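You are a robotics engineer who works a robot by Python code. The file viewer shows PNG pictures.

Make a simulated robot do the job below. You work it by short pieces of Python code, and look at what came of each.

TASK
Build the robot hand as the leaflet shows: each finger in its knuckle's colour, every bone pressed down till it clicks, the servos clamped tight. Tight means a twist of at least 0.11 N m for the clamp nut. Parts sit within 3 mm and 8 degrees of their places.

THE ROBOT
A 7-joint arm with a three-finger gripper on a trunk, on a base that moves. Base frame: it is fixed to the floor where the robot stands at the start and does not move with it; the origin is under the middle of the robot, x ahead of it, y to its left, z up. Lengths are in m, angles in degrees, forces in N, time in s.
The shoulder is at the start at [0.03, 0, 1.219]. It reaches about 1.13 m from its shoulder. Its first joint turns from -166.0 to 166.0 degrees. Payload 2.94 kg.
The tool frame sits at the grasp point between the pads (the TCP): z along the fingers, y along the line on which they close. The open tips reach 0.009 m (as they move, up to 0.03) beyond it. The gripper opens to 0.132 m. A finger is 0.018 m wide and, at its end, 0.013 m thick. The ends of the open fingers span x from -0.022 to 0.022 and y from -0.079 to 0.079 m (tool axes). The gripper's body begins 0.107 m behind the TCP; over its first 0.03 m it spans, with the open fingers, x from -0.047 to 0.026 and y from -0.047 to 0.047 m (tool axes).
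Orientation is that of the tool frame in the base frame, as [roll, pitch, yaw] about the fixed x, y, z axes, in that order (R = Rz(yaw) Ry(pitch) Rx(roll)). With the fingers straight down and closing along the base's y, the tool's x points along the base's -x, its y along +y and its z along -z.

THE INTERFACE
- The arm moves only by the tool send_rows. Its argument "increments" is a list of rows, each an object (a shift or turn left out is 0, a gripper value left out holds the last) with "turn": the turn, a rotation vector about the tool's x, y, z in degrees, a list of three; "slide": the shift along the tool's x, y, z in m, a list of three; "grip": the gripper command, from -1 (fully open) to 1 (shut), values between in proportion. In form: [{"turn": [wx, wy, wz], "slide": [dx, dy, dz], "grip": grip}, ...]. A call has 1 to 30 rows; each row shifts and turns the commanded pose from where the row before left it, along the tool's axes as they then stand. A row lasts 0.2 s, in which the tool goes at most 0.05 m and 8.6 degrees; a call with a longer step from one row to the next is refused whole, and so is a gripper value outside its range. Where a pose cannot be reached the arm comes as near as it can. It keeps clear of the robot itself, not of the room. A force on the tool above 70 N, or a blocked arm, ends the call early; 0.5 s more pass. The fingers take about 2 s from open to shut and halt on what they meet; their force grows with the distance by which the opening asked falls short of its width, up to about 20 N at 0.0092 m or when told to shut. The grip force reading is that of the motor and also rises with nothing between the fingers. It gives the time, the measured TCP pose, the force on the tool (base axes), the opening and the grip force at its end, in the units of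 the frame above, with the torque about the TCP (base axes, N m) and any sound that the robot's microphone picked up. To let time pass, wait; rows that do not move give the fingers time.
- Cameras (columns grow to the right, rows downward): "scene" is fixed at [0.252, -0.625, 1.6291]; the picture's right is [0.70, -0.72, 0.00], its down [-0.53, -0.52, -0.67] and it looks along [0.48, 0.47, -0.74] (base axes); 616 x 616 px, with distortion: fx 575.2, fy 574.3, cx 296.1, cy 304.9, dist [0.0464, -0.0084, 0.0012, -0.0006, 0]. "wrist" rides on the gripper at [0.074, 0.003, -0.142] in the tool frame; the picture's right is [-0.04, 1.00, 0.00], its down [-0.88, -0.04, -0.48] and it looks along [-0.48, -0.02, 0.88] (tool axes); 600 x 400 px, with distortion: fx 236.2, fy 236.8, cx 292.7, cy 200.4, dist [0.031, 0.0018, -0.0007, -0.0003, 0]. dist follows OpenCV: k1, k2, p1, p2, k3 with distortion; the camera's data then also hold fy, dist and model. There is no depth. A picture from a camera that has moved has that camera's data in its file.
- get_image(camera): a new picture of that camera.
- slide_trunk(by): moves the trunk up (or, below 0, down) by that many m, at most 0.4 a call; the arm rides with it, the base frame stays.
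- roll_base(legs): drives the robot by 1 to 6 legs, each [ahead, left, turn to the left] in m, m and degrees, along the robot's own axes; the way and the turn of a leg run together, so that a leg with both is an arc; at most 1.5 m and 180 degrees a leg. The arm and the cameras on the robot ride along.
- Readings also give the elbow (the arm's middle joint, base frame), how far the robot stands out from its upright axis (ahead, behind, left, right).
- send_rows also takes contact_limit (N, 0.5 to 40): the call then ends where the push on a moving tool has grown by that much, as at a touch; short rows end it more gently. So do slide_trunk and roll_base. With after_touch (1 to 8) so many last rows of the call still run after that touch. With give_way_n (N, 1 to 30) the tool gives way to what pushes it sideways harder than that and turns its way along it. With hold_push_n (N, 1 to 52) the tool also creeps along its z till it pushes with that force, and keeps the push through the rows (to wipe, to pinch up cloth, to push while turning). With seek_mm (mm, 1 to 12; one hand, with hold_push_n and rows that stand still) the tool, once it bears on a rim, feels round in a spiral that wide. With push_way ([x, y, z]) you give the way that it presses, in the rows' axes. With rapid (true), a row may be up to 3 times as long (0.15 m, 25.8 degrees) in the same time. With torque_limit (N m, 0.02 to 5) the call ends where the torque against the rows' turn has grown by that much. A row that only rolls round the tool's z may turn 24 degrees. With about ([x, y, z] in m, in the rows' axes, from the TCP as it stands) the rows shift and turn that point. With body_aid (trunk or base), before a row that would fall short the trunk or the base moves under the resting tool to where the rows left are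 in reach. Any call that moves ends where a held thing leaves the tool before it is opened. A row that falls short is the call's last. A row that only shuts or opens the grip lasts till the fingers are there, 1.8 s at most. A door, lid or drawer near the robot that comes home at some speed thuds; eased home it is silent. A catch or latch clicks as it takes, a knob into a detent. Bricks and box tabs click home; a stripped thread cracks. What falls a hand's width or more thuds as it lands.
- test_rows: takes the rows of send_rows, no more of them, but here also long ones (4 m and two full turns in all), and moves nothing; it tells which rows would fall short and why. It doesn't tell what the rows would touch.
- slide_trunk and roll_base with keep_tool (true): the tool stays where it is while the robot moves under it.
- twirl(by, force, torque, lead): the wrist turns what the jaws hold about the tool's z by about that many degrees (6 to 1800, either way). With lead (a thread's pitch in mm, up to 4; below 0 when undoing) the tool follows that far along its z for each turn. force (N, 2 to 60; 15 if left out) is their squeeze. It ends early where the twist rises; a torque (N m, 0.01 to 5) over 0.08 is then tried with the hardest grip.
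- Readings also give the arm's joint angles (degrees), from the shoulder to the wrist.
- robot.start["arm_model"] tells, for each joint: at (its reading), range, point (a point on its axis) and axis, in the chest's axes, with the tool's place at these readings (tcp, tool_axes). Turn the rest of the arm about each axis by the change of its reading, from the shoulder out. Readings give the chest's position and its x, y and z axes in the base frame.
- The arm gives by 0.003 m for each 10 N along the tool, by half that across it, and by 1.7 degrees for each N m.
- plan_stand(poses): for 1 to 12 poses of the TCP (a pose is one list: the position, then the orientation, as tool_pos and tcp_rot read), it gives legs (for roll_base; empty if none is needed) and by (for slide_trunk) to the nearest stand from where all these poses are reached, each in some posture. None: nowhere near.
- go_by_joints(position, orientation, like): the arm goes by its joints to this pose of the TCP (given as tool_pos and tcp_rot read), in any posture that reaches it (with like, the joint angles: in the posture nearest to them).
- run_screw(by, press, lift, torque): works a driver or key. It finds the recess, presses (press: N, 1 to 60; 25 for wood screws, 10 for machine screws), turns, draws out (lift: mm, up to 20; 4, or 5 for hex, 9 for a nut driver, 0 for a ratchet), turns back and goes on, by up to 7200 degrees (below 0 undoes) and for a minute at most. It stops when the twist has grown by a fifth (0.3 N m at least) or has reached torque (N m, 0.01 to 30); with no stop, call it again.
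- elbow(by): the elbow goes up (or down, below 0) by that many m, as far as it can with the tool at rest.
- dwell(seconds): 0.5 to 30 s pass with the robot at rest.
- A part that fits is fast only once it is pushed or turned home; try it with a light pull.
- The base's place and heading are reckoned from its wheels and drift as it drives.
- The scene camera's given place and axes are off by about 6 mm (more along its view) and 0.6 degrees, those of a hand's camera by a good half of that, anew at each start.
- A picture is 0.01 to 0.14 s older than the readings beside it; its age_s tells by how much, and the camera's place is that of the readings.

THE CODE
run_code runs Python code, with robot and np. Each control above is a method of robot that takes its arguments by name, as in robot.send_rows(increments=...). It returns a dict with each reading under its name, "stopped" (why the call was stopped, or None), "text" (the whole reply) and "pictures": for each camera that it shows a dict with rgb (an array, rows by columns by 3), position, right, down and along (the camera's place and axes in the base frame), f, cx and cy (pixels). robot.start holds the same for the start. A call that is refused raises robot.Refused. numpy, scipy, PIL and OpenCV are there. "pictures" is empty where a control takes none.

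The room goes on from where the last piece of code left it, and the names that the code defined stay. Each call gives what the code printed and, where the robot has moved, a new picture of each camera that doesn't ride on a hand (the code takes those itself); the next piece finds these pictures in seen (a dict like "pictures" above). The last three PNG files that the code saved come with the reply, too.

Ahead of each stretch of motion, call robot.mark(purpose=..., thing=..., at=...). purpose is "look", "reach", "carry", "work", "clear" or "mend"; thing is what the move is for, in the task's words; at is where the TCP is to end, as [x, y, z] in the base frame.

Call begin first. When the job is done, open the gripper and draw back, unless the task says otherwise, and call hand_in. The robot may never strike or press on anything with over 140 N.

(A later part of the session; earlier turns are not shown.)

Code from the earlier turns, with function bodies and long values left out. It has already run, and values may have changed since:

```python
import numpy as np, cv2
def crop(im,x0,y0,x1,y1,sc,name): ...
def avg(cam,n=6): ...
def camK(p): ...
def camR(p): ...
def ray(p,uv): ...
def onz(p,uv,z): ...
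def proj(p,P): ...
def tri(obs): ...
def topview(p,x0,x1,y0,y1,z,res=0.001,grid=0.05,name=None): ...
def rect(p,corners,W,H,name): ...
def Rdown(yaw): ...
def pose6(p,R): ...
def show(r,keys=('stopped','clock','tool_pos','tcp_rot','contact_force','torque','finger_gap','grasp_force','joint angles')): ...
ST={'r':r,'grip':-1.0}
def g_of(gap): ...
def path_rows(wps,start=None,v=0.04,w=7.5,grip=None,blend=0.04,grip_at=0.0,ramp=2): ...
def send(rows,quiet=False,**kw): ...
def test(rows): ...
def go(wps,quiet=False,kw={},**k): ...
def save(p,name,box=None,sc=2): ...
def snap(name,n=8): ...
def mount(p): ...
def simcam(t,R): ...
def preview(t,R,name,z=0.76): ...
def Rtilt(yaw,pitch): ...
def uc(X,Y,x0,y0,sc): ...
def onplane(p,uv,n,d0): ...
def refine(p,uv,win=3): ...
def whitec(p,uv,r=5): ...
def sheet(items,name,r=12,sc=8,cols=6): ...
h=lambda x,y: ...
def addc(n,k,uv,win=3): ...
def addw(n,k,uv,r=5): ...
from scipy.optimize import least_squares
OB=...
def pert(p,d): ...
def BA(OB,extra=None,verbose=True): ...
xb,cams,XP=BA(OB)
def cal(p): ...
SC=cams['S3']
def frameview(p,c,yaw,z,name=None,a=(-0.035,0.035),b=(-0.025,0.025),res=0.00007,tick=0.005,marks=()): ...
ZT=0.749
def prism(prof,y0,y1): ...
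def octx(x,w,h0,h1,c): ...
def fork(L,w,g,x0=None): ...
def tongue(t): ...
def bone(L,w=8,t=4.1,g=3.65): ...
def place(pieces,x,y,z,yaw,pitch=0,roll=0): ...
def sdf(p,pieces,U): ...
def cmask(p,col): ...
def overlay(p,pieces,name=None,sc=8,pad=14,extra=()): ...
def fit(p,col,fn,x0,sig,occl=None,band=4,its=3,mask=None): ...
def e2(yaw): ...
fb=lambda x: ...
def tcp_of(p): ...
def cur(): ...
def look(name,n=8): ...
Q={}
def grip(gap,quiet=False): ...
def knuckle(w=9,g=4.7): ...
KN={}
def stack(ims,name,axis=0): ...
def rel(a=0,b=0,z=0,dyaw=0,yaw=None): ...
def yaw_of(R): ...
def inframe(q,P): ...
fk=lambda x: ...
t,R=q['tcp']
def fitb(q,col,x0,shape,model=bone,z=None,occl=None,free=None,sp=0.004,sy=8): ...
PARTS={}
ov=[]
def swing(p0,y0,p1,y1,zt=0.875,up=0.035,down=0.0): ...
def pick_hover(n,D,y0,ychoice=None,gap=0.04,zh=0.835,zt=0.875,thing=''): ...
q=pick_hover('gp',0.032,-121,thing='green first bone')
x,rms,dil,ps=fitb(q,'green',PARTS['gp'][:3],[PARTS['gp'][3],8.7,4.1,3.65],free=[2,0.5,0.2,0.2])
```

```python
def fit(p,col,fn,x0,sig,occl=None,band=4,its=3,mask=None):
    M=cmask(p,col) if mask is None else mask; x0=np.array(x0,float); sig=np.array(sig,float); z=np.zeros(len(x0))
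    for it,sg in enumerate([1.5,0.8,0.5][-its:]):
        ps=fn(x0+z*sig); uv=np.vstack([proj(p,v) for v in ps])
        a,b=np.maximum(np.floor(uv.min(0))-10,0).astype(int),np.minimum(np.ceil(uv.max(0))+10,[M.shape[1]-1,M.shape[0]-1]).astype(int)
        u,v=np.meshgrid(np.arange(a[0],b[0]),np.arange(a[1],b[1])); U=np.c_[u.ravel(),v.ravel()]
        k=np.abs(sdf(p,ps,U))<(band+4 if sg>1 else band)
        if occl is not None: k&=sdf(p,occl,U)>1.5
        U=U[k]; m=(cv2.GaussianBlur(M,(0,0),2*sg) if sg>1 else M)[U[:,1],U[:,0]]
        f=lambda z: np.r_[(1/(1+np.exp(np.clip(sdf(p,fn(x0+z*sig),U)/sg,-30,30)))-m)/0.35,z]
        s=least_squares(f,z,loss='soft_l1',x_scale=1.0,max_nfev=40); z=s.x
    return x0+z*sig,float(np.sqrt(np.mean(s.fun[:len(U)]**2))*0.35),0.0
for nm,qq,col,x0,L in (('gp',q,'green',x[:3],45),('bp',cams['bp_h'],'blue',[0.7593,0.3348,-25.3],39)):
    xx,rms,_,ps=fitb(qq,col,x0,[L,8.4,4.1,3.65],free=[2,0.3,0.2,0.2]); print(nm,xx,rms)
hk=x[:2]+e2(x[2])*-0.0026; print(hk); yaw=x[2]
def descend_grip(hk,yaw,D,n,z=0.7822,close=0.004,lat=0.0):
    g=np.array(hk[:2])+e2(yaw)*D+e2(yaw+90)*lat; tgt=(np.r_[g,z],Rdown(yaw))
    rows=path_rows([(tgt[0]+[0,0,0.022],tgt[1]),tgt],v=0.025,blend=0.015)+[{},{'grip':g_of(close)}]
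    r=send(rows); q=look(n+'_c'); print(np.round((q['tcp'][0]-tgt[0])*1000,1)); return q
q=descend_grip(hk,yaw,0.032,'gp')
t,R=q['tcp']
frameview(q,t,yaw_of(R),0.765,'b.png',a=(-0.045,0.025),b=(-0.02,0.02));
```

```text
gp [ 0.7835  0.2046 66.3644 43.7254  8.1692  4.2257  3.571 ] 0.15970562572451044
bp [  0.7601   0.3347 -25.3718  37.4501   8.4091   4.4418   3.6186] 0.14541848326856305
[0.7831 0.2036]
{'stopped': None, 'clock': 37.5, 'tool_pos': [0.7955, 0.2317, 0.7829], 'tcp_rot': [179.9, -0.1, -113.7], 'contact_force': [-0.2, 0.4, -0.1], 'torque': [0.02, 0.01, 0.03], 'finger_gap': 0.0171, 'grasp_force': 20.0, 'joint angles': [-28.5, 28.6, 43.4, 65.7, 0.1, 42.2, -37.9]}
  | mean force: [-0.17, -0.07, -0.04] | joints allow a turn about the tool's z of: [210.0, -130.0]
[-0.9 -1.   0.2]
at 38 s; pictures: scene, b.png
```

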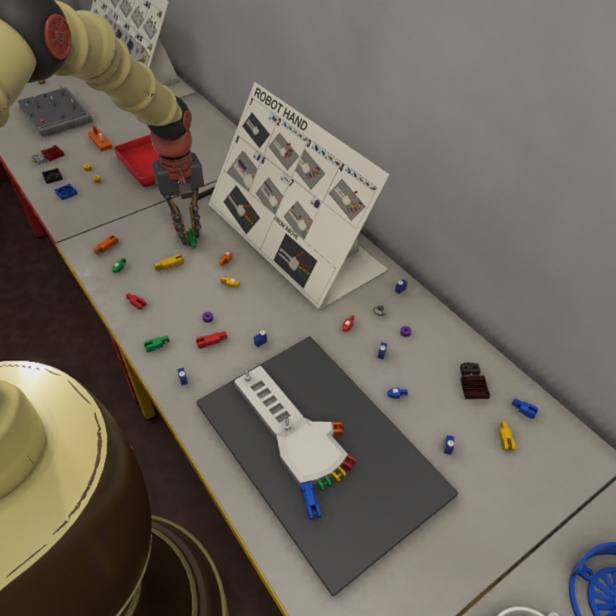

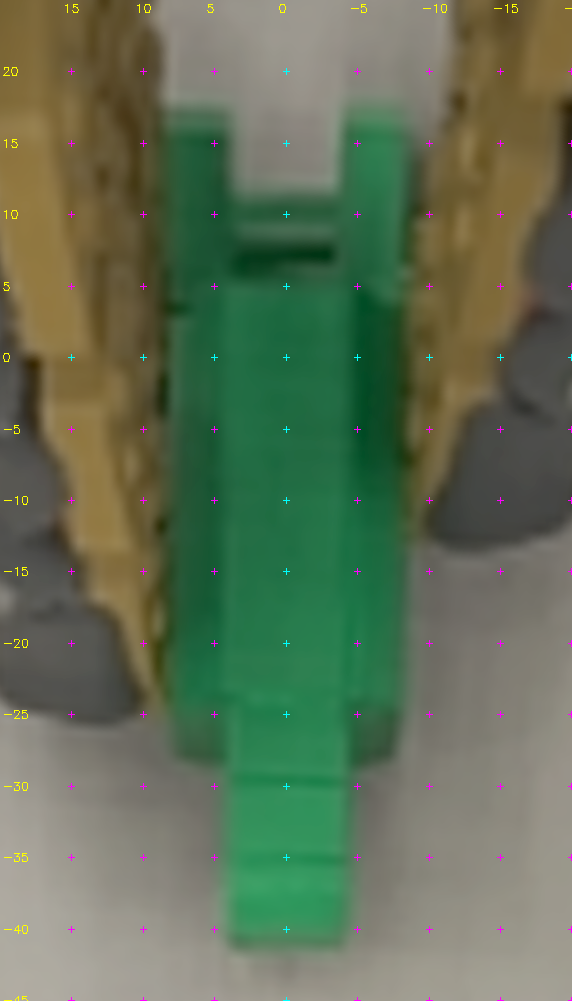

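```python
def carry(n,pin,yaw,D,y0,thing,short=0.013,zh=0.8115,zt=0.875):
    hov=np.r_[np.array(pin[:2])+e2(yaw)*(D+short),zh]; t,R=cur()
    wps=swing(t,y0,hov,yaw,zt=zt,down=0.022)
    rows=path_rows(wps,v=0.048,w=8.3,blend=0.03)
    tr=robot.test_rows(increments=rows[:30])['text']; assert 'every row' in tr,tr
    robot.mark(purpose='carry',thing=thing,at=[float(v) for v in np.r_[np.array(pin[:2])+e2(yaw)*D,0.793]])
    send(rows); print('rows',len(rows),'err',np.round((cur()[0]-hov)*1000,1))
    return look(n+'_k')
ZM=0.7595
def kview(q,name='b.png',a=(-0.066,-0.012),b=(-0.022,0.022),z=None):
    t,R=q['tcp']; return frameview(q,t,yaw_of(R),ZM+0.016 if z is None else z,name,a=a,b=b,res=0.00006)
def fitk(q,col,x0,w=8.6,g=4.6):
    fk=lambda x: place(knuckle(w,g),x[0],x[1],ZM,x[2])
    x,rms,dil=fit(q,col,fk,x0[:3],[0.002,0.002,2],its=2,band=3)
    print('knuckle',x,round(rms,3),'in frame',inframe(q,x),'dyaw',x[2]-yaw_of(q['tcp'][1])); return x
fitk(Q['bp_k'],'blue',KN['blue']); fitk(Q['bp_k'],'green',KN['green']); fitk(Q['bp_k'],'yellow',KN['yellow'])
D=0.0321
q=carry('gp',KN['green'],-107.3,D,yaw,'green first bone')
xk=fitk(q,'green',KN['green']); kview(q); save(q,'a.png',(220,70,360,220),7)
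```

```text
knuckle [   0.5435   -0.3701 -120.5691] 0.215 in frame [-47.7628  -0.982 ] dyaw 0.41602535813289876
knuckle [   0.5683   -0.384  -108.1943] 0.239 in frame [-48.6575  27.4478] dyaw 12.790853570701856
knuckle [  0.5948  -0.3917 -95.0721] 0.214 in frame [-55.6105  54.1604] dyaw 25.913085665270728
{'stopped': None, 'clock': 43.8, 'tool_pos': [0.5571, -0.4278, 0.8106], 'tcp_rot': [-180.0, -0.2, 73.0], 'contact_force': [0.3, 0.5, 0.1], 'torque': [0.02, 0.01, 0.02], 'finger_gap': 0.0171, 'grasp_force': 19.8, 'joint angles': [46.8, 5.8, 51.4, 92.3, 0.2, 30.4, 60.1]}
  | joints allow a turn about the tool's z of: [110.0, -230.0]
rows 25 err [ 2.4 -0.4 -0.9]
knuckle [   0.5663   -0.3839 -107.7617] 0.261 in frame [-44.3315  -4.5685] dyaw -0.7048477639993109
at 44 s; pictures: scene, b.png, a.png
```

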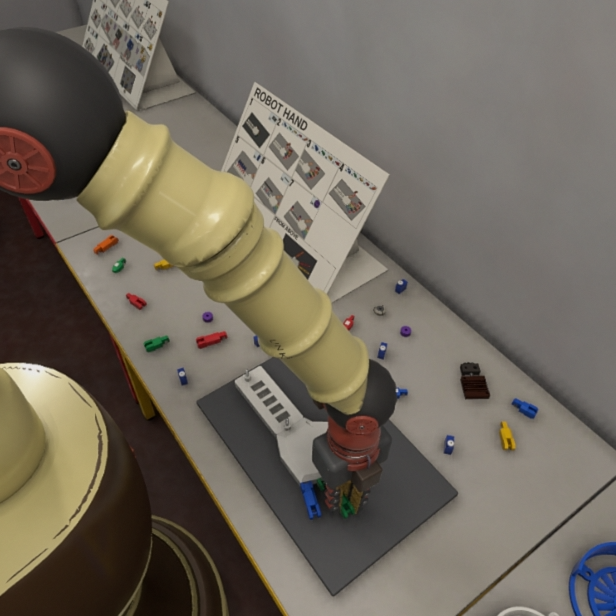

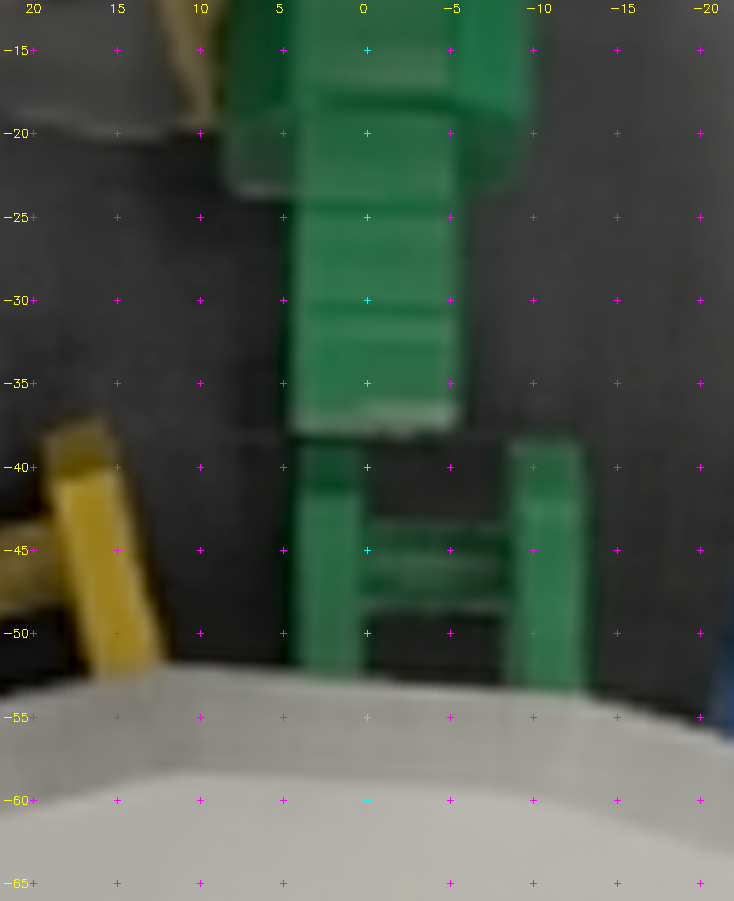

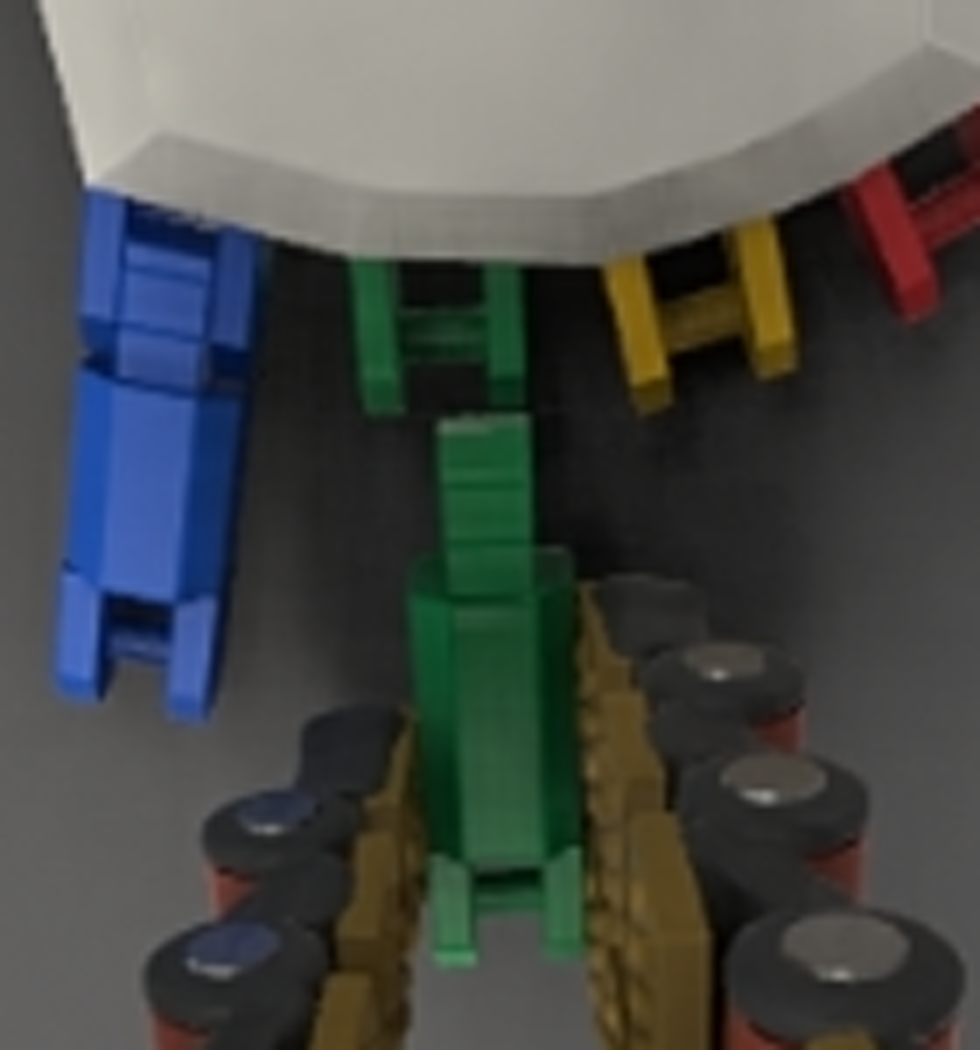

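```python
def above(n,pa,pb,dyaw,D,lat=-0.1,z=0.8075):
    t,R=cur(); yw=yaw_of(R); pin=t[:2]+(e2(yw)*pa+e2(yw+90)*pb)/1000; y2=yw+dyaw
    tgt=(np.r_[pin+e2(y2)*D-e2(y2+90)*lat/1000,z],Rdown(y2))
    go([tgt],v=0.01,quiet=True); show(ST['r'],('tool_pos','tcp_rot','contact_force'))
    q=look(n+'_a'); print('err',np.round((q['tcp'][0]-tgt[0])*1000,1)); return q
def matshift():
    s=avg('scene',4); out=[]
    for n,k,uv in OB:
        if k=='S3' and n in 'ABCD': out.append((n,np.round(refine(s,uv)-uv,2)))
    print(out)
matshift()
q=above('gp',-44.5,-4.4,-0.5,D)
kview(q,a=(-0.055,-0.015));
```

```text
[('A', array([-0.16, -0.06])), ('B', array([-0.21,  0.1 ])), ('C', array([0., 0.])), ('D', array([0.03, 0.  ]))]
{'tool_pos': [0.5571, -0.4155, 0.8058], 'tcp_rot': [-179.8, -0.2, 72.5], 'contact_force': [0.5, -0.1, 0.7]}
  | joints allow a turn about the tool's z of: [110.0, -230.0]
err [ 0.6 -0.8 -1.4]
at 45 s; pictures: scene, b.png
```

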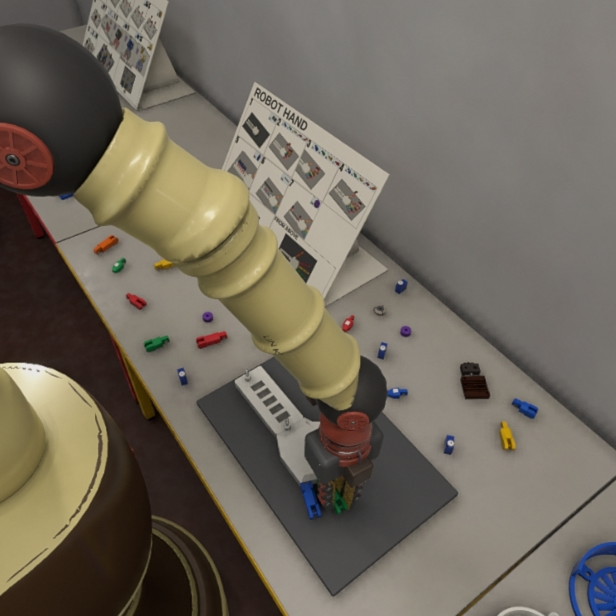

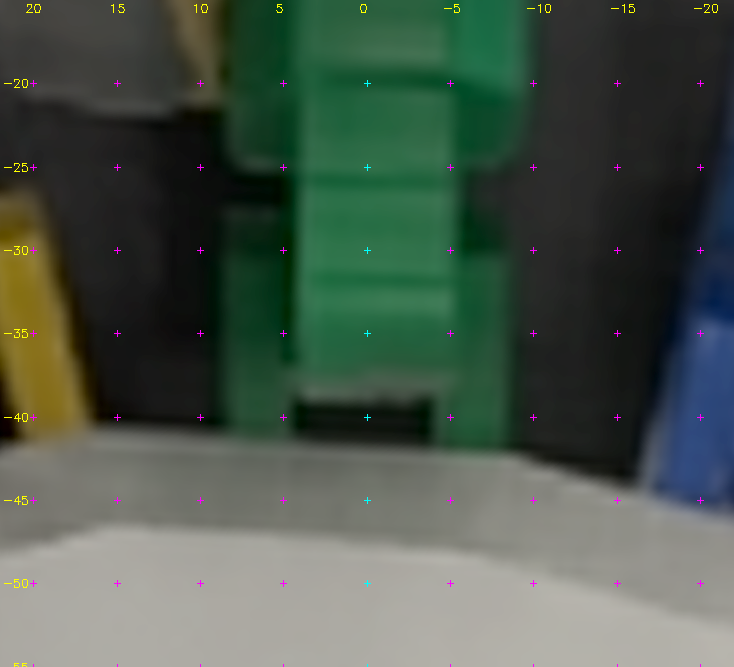

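```python
def press(n,da,db,thing,limit=7,zend=0.7895,step=0.0015):
    t,R=cur(); robot.mark(purpose='work',thing=thing,at=[float(t[0]),float(t[1]),0.793])
    k=int(np.ceil((t[2]-0.0005-zend)/step))
    rows=[{'slide':[-da/1000,db/1000,0.0005]}]+[{'slide':[0,0,step]}]*k
    r=send(rows,contact_limit=limit,quiet=True)
    print(r['stopped'] and r['stopped'][:18],r['tool_pos'],r['tcp_rot'],r['contact_force'],r['torque'],r['finger_gap'],[l for l in r['text'].split('\n') if 'heard' in l])
    return look(n+'_p')
q=press('gp',-0.7,0.25,'green first bone')
kview(q,a=(-0.05,0.02),b=(-0.035,0.025));
```

```text
stopped in row 12: [0.5579, -0.4137, 0.7956] [-179.8, -0.2, 72.5] [-0.7, 0.8, -0.7] [0.01, 0.01, 0.05] 0.0171 ['heard: snap']
at 48 s; pictures: scene, b.png
```

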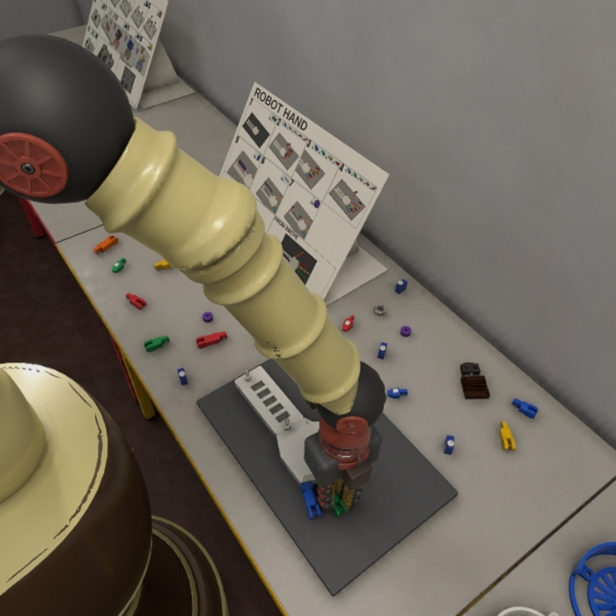

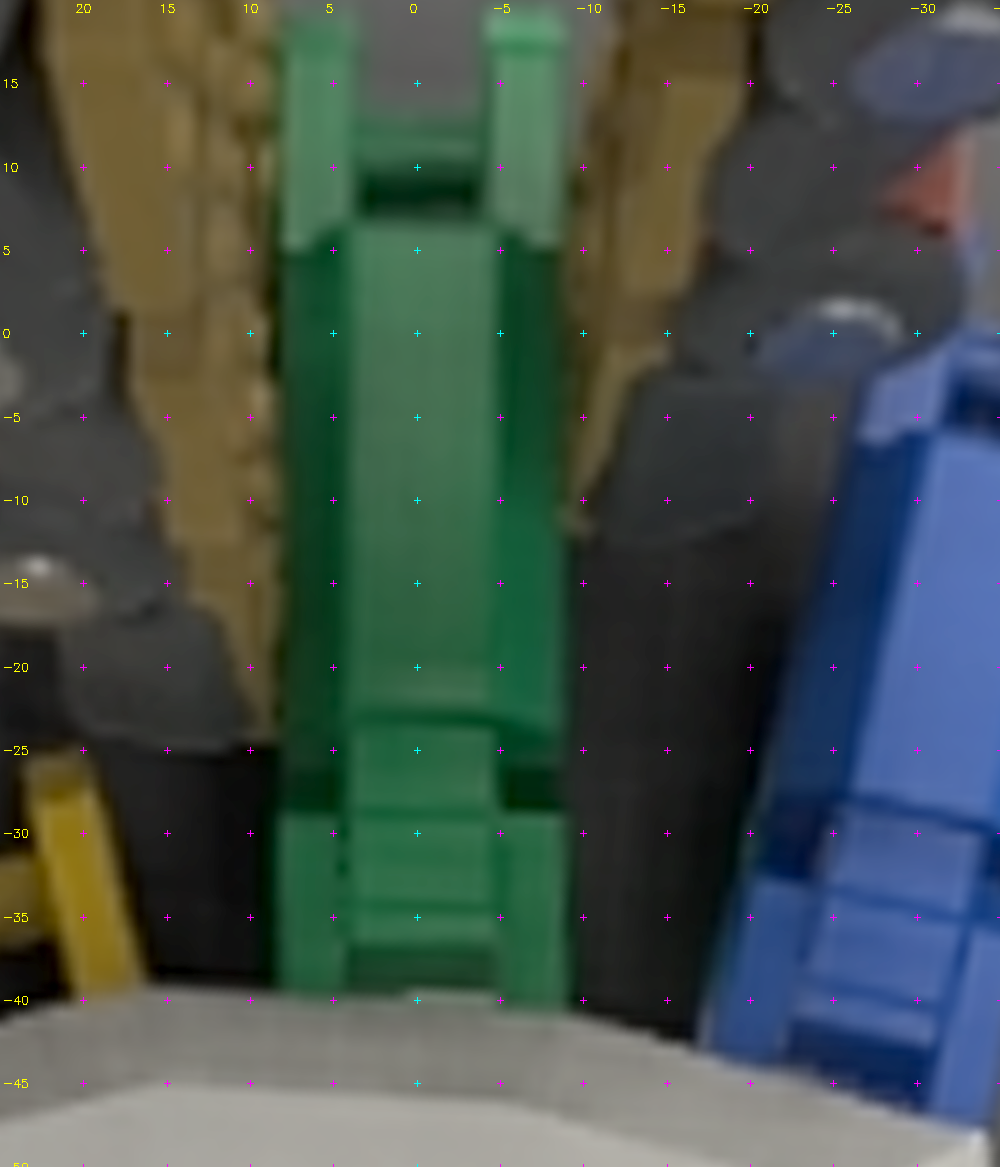

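```python
print(q['tcp'][0])
def release(thing,gap=0.0215):
    t,R=cur(); robot.mark(purpose='clear',thing=thing,at=[float(t[0]),float(t[1]),float(t[2]+0.035)])
    r=grip(gap,True); print('released',r['finger_gap'],r['contact_force'],r['tool_pos'])
def measure(q,n,col,model=bone,shape=None):
    shape=[PARTS[n][3],8.4,4.2,3.6] if shape is None else shape
    x,rms,_,ps=fitb(q,col,PARTS[n][:3],shape,model=model,free=[2]+[0.2]*(len(shape)-1)); x[:2]-=e2(x[2])*0.0009
    print(n,x,round(rms,3),inframe(q,x),yaw_of(q['tcp'][1]))
    frameview(q,x,x[2],ZT+0.016,'b.png',a=(-0.012,0.06),b=(-0.016,0.016),res=0.00009); return x
release('green first bone')
PARTS['yp'][2]=-18.5
q=pick_hover('yp',0.032,-107.5,thing='yellow first bone')
x=measure(q,'yp','yellow')
```

```text
[ 0.5579 -0.4136  0.7956]
released 0.0218 [-0.5, -0.1, -0.2] [0.5575, -0.4148, 0.7947]
{'stopped': None, 'clock': 53.4, 'tool_pos': [0.7206, 0.191, 0.8336], 'tcp_rot': [-179.9, 0.2, 161.4], 'contact_force': [-0.1, 0.2, -0.2], 'torque': [0.04, 0.0, -0.02], 'finger_gap': 0.0396, 'grasp_force': 0.0, 'joint angles': [-28.7, 14.5, 44.1, 83.4, -0.4, 37.7, 47.7]}
  | joints allow a turn about the tool's z of: [120.0, -220.0]
rows 17 err [ 2.  -1.6 -1.4]
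yp [  0.6856   0.2016 -18.102   48.3145   9.1189   5.0495   3.0753] 0.127 [-36.2304  -0.6254] -18.61392870929467
at 53 s; pictures: scene, b.png
```

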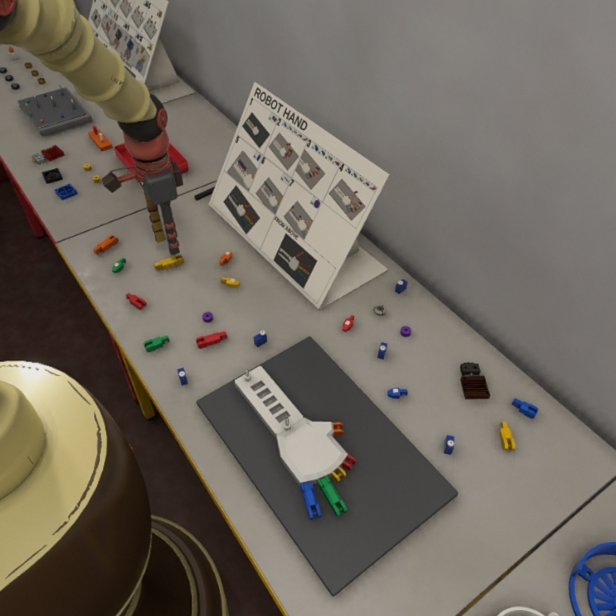

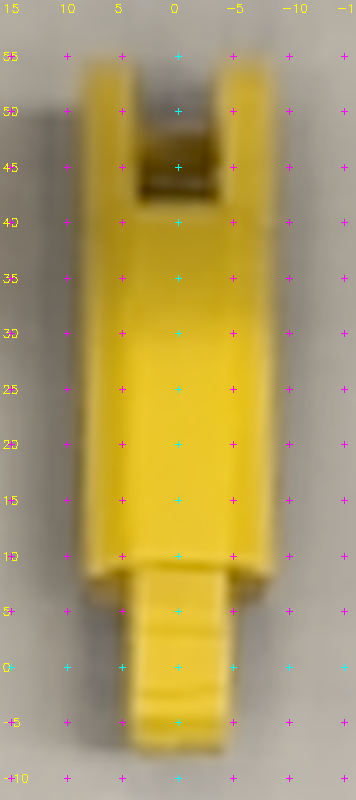

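```python
ZM=0.760
def lines(q,z,a0,a1,hw=2.0):
    """dark cross lines on the tongue's top, in mm along the tool"""
    t,R=q['tcp']; yw=yaw_of(R); A=np.arange(a0,a1,0.1); B=np.linspace(-hw,hw,9)
    P=np.array([[np.r_[t[:2]+(e2(yw)*a+e2(yw+90)*b)/1000,z] for b in B] for a in A])
    uv=proj(q,P).astype(np.float32); g=cv2.remap(q['rgb'].astype(np.float32),uv[...,0],uv[...,1],cv2.INTER_CUBIC).mean((1,2))
    from scipy.signal import find_peaks
    pk,pr=find_peaks(-g,prominence=1.5); print('lines',[(round(A[i],1),round(p,1)) for i,p in zip(pk,pr['prominences'])])
def gview(q,a=(-0.045,0.025)):
    t,R=q['tcp']; frameview(q,t,yaw_of(R),ZT+0.016,'b.png',a=a,b=(-0.02,0.02),res=0.00008); lines(q,ZT+0.016,a[0]*1000,a[0]*1000+26)
yaw=x[2]
q=descend_grip(x[:2]+e2(yaw)*0.0005,yaw,0.032,'yp'); gview(q)
```

```text
{'stopped': None, 'clock': 55.8, 'tool_pos': [0.7172, 0.1924, 0.7822], 'tcp_rot': [-180.0, 0.3, 161.9], 'contact_force': [-0.9, 0.1, -0.2], 'torque': [-0.04, -0.03, 0.03], 'finger_gap': 0.0174, 'grasp_force': 20.0, 'joint angles': [-29.0, 18.5, 46.3, 82.0, -0.4, 32.7, 47.4]}
  | mean force: [0.03, -0.1, 0.02] | joints allow a turn about the tool's z of: [120.0, -220.0]
[-0.1  0.9 -0.3]
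lines [(np.float64(-42.2), np.float64(3.4)), (np.float64(-40.0), np.float64(43.5)), (np.float64(-37.7), np.float64(9.7)), (np.float64(-34.4), np.float64(20.6)), (np.float64(-28.8), np.float64(13.8)), (np.float64(-25.3), np.float64(4.7)), (np.float64(-23.3), np.float64(25.1))]
at 56 s; pictures: scene, b.png
```

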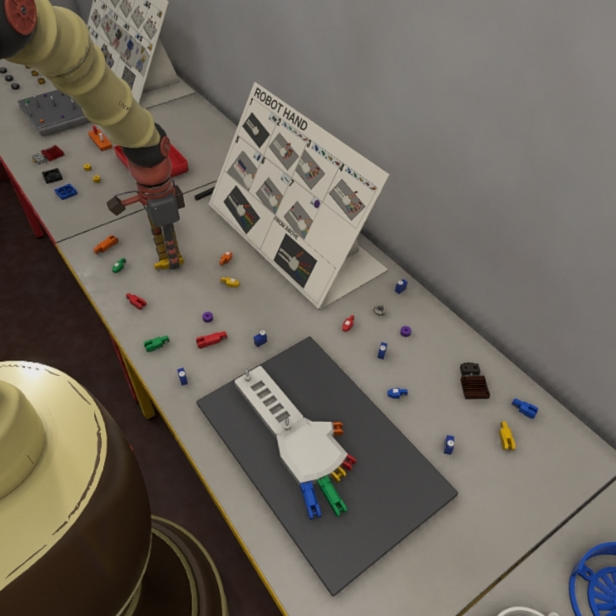

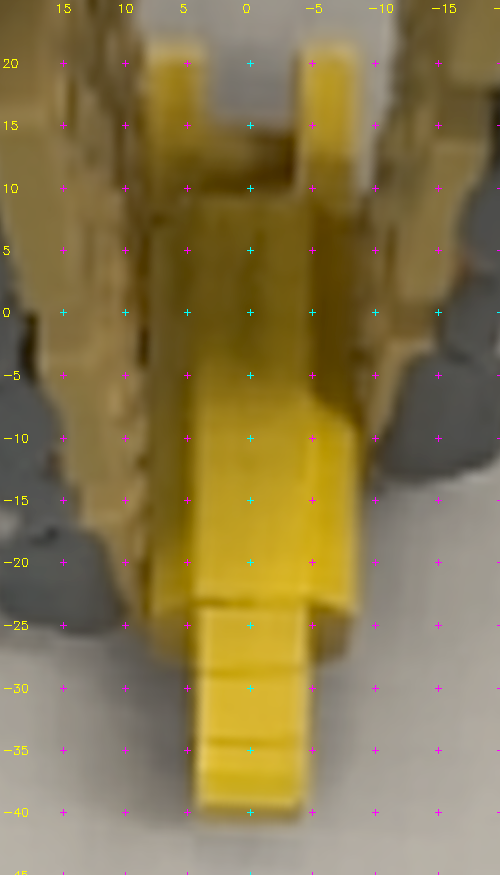

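```python
D=0.0314
q=carry('yp',(0.594,-0.3917),-94,D,yaw,'yellow first bone',zh=0.813)
xk=fitk(q,'yellow',KN['yellow']); kview(q);
```

```text
{'stopped': None, 'clock': 60.7, 'tool_pos': [0.5911, -0.4353, 0.8112], 'tcp_rot': [-179.7, -0.2, 86.0], 'contact_force': [0.0, -0.2, 0.0], 'torque': [0.01, 0.02, 0.02], 'finger_gap': 0.0174, 'grasp_force': 19.8, 'joint angles': [44.6, 11.3, 46.3, 90.7, -0.1, 31.9, 49.5]}
  | joints allow a turn about the tool's z of: [120.0, -220.0]
rows 18 err [ 0.2  0.7 -1.8]
knuckle [  0.5943  -0.3919 -92.3653] 0.23 in frame [-43.8235  -0.6686] dyaw 1.6531791756839027
at 61 s; pictures: scene, b.png
```

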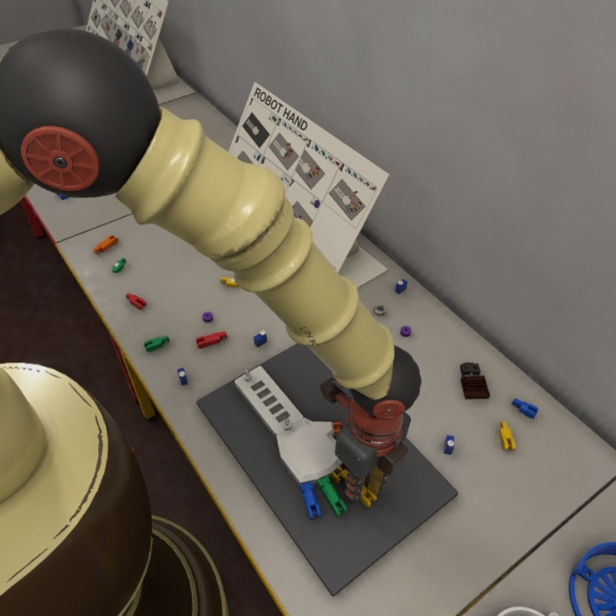

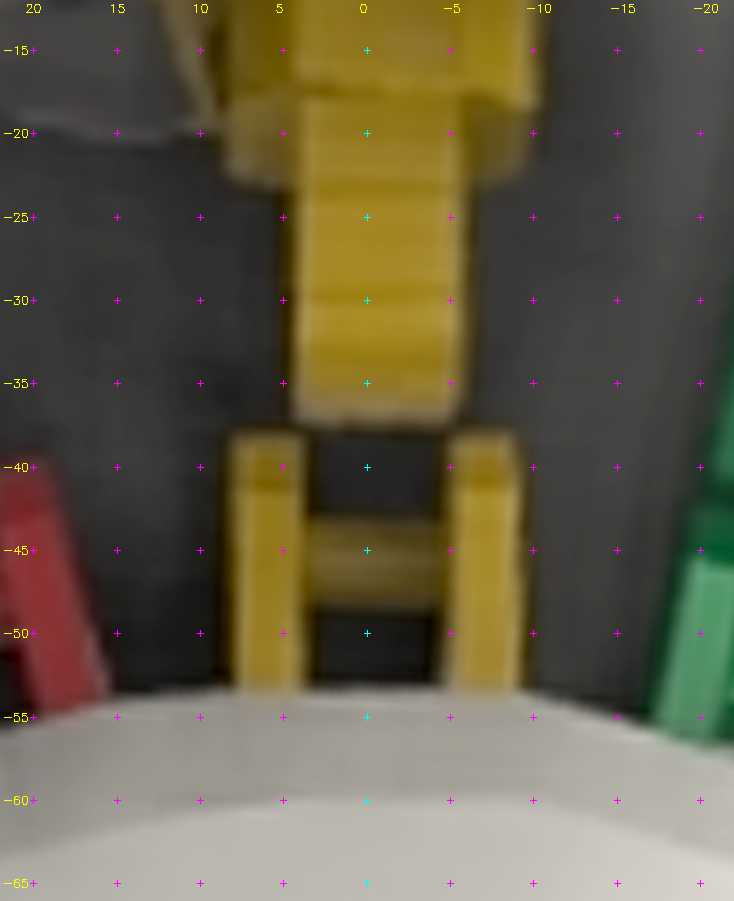

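```python
q=above('yp',-44.2,-0.6,0.5,D,z=0.8085)
kview(q,a=(-0.055,-0.015));
```

```text
{'tool_pos': [0.5921, -0.4219, 0.808], 'tcp_rot': [-180.0, 0.2, 86.5], 'contact_force': [1.0, 0.6, -0.1]}
  | joints allow a turn about the tool's z of: [120.0, -220.0]
err [-0.9  0.2 -0.2]
at 62 s; pictures: scene, b.png
```

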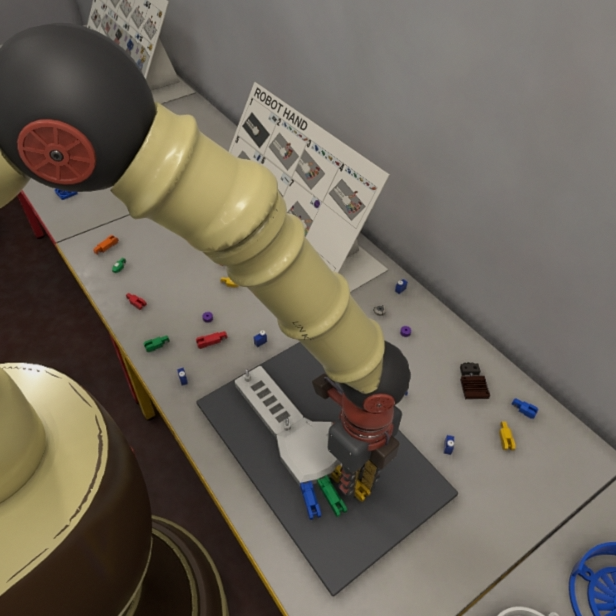

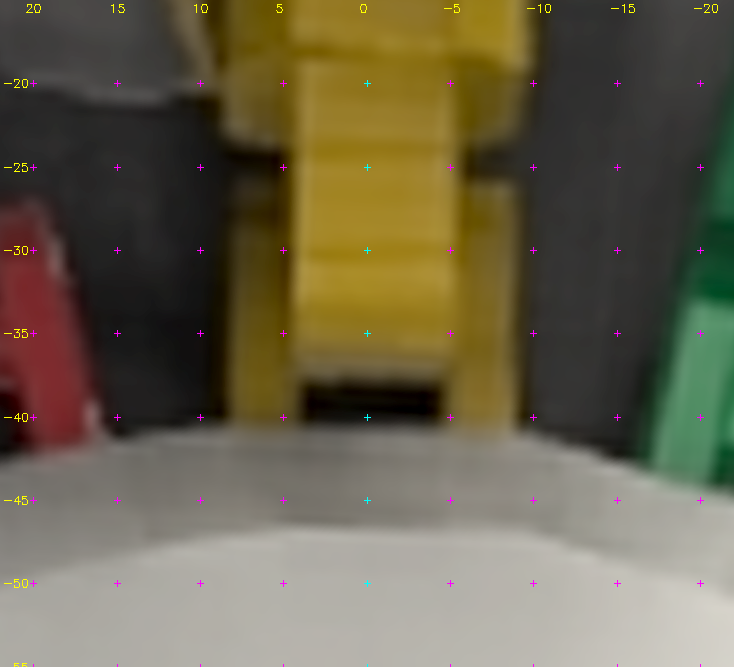

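```python
q=press('yp',0,-0.1,'yellow first bone'); print(q['tcp'][0])
kview(q,a=(-0.05,0.0),b=(-0.03,0.02));
```

```text
stopped in row 14: [0.5922, -0.4219, 0.7941] [-179.9, 0.2, 86.5] [-0.1, -0.3, 0.0] [0.02, 0.0, -0.03] 0.0174 ['heard: snap']
[ 0.5922 -0.4221  0.7944]
at 65 s; pictures: scene, b.png
```

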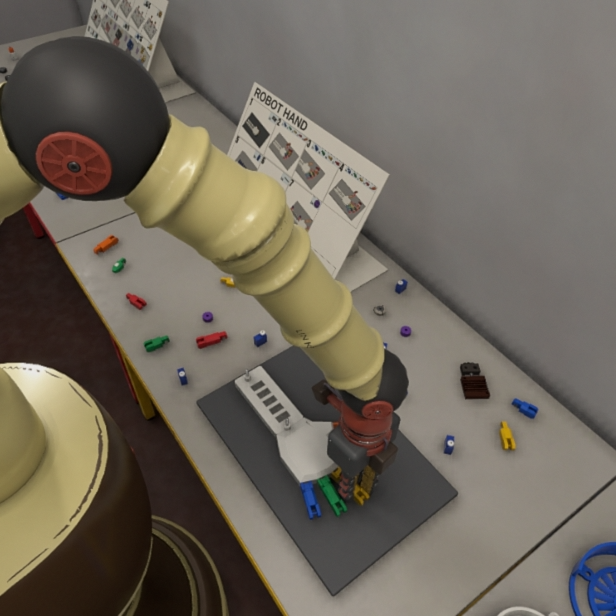

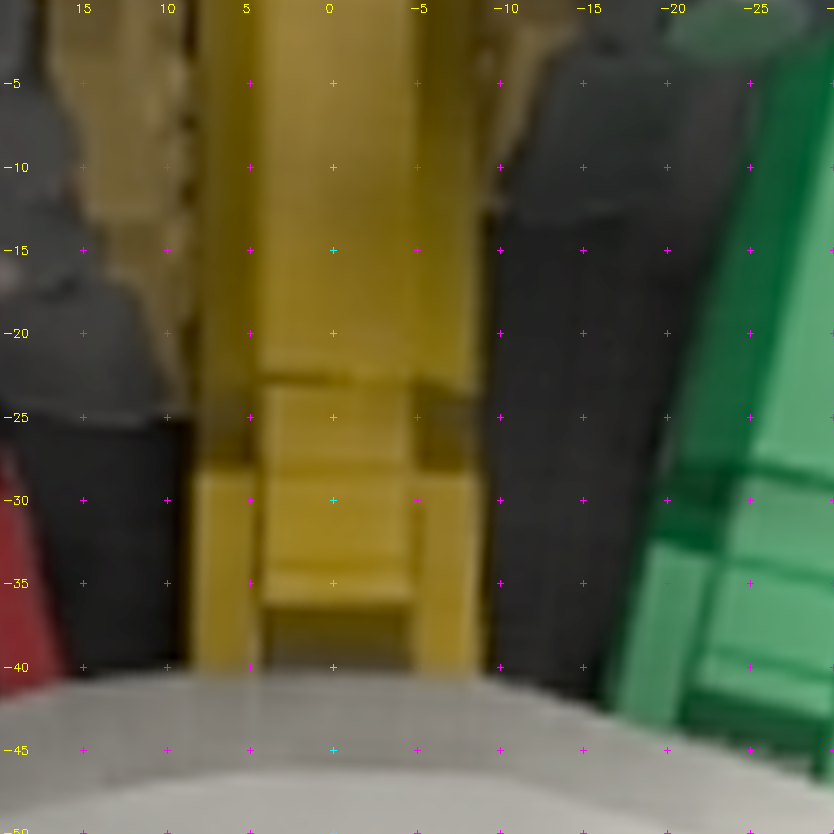

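```python
def long_rows(wps,**k):
    w=8.3; rows=path_rows(wps,v=0.048,w=w,blend=0.025,**k)
    while len(rows)>30:
        w+=0.3; rows=path_rows(wps,v=0.048,w=w,blend=0.025,**k)
    tr=robot.test_rows(increments=rows)['text']; assert 'every row' in tr,tr
    return rows,({'rapid':True} if w>8.55 else {})
def pick_hover(n,D,y0,ychoice=None,gap=0.04,zh=0.835,zt=0.875,thing=''):
    x=PARTS[n]; yw=x[2] if ychoice is None else ychoice
    g=x[:2]+e2(yw)*D; t,R=cur()
    wps=swing(t,y0,np.r_[g,zh],yw,zt=zt,up=0.045)
    rows,kw=long_rows(wps,grip=g_of(gap),grip_at=0.25)
    robot.mark(purpose='reach',thing=thing,at=[float(g[0]),float(g[1]),0.782])
    r=send(rows,True,**kw); print(r['stopped'],r['tool_pos'],r['tcp_rot'],r['joint angles'],'rows',len(rows),kw,'err',np.round((cur()[0]-wps[-1][0])*1000,1))
    return look(n+'_h')
def carry(n,pin,yaw,D,y0,thing,short=0.013,zh=0.8135,zt=0.875):
    hov=np.r_[np.array(pin[:2])+e2(yaw)*(D+short),zh]; t,R=cur()
    wps=swing(t,y0,hov,yaw,zt=zt,down=0.025,up=0.04)
    rows,kw=long_rows(wps)
    robot.mark(purpose='carry',thing=thing,at=[float(v) for v in np.r_[np.array(pin[:2])+e2(yaw)*D,0.794]])
    r=send(rows,True,**kw); print(r['stopped'],r['tool_pos'],r['tcp_rot'],r['finger_gap'],r['joint angles'],'rows',len(rows),kw,'err',np.round((cur()[0]-hov)*1000,1))
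    return look(n+'_k')
release('yellow first bone')
q=pick_hover('rp',0.032,-93.5,thing='red first bone')
x=measure(q,'rp','red'); save(q,'a.png')
```

```text
released 0.0216 [0.2, -0.8, -0.1] [0.5919, -0.4215, 0.7937]
None [0.6282, -0.0283, 0.835] [179.9, -0.3, -23.1] [-6.9, -3.0, 48.6, 107.9, -0.4, 26.0, -149.6] rows 30 {'rapid': True} err [-0.5 -0.4  0. ]
rp [  0.6569  -0.0405 154.9968  43.2784   8.3086   4.4715   3.5867] 0.13 [-30.9193  -0.6794] 156.88603246247354
at 73 s; pictures: scene, b.png, a.png
```

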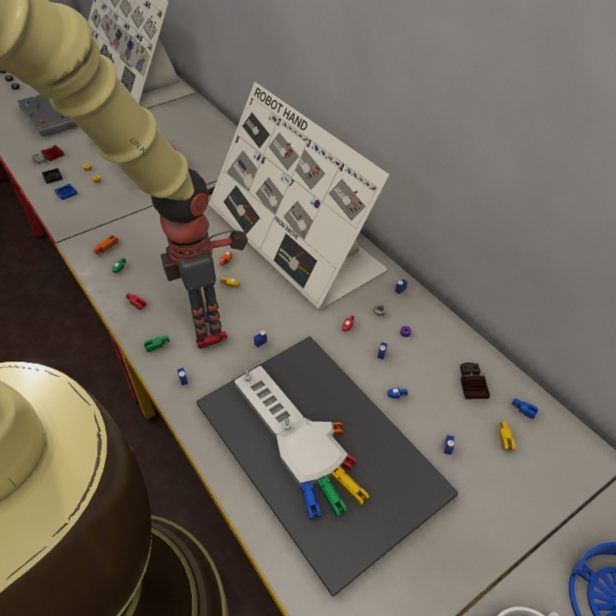

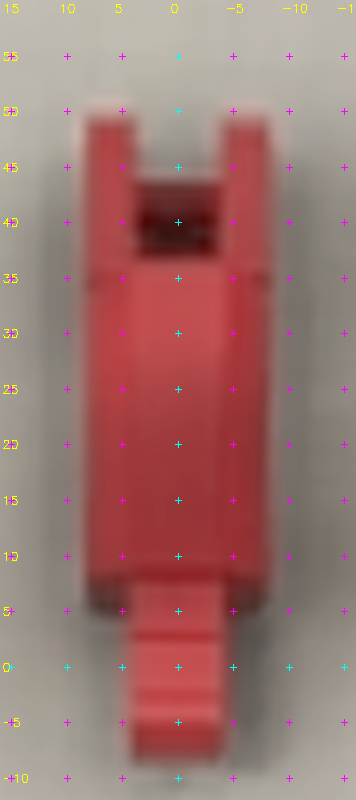

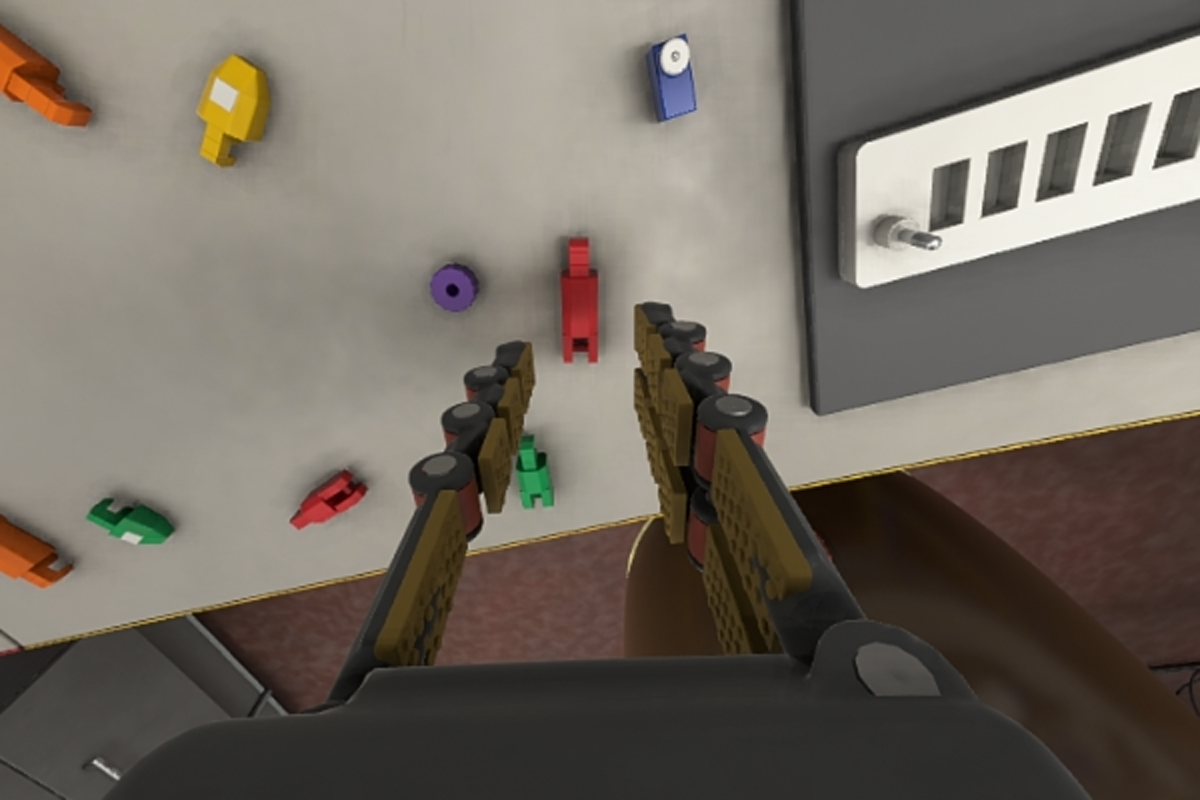

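```python
yaw=x[2]
q=descend_grip(x[:2],yaw,0.032,'rp'); gview(q)
```

```text
{'stopped': None, 'clock': 75.6, 'tool_pos': [0.6287, -0.0258, 0.7819], 'tcp_rot': [-179.7, 0.1, -24.6], 'contact_force': [-0.1, -0.1, -0.2], 'torque': [0.01, -0.04, 0.0], 'finger_gap': 0.0172, 'grasp_force': 20.2, 'joint angles': [-6.9, 2.6, 52.1, 104.9, 1.0, 20.1, -149.3]}
  | mean force: [0.03, 0.03, 0.12] | joints allow a turn about the tool's z of: [320.0, -20.0]
[1.2 0.2 0.1]
lines [(np.float64(-40.6), np.float64(34.5)), (np.float64(-34.4), np.float64(25.8)), (np.float64(-28.9), np.float64(20.6)), (np.float64(-23.2), np.float64(14.4))]
at 76 s; pictures: scene, b.png
```

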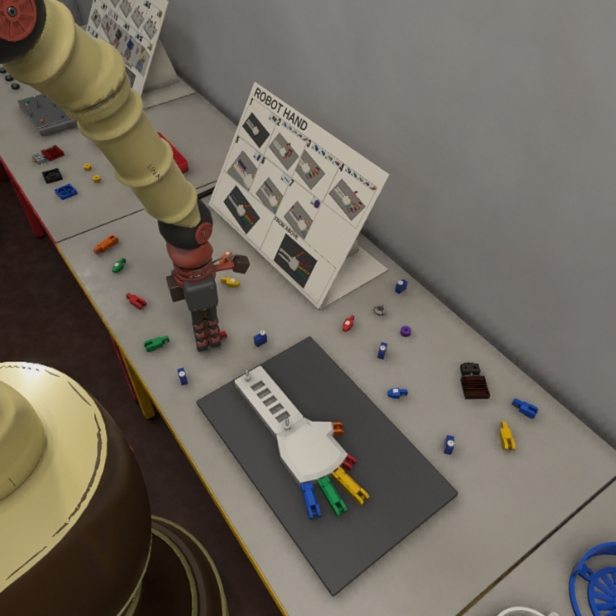

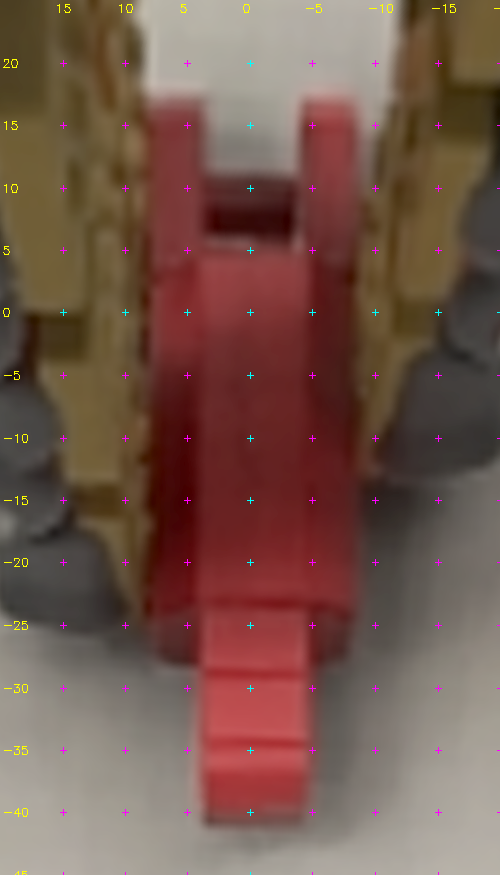

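```python
D=0.0314
q=carry('rp',(0.622,-0.3905),-79.5,D,yaw,'red first bone',zt=0.88)
xk=fitk(q,'red',KN['red']); kview(q); save(q,'a.png',(180,20,480,220),4)
```

```text
None [0.6283, -0.4331, 0.8143] [-180.0, 0.1, 100.3] 0.0172 [41.7, 14.9, 42.5, 89.0, -0.2, 33.2, 38.2] rows 30 {'rapid': True} err [-1.8  1.1  0.8]
knuckle [  0.6213  -0.3894 -81.5613] 0.194 in frame [-44.5603   0.3784] dyaw -1.8434830882931976
at 83 s; pictures: scene, b.png, a.png
```

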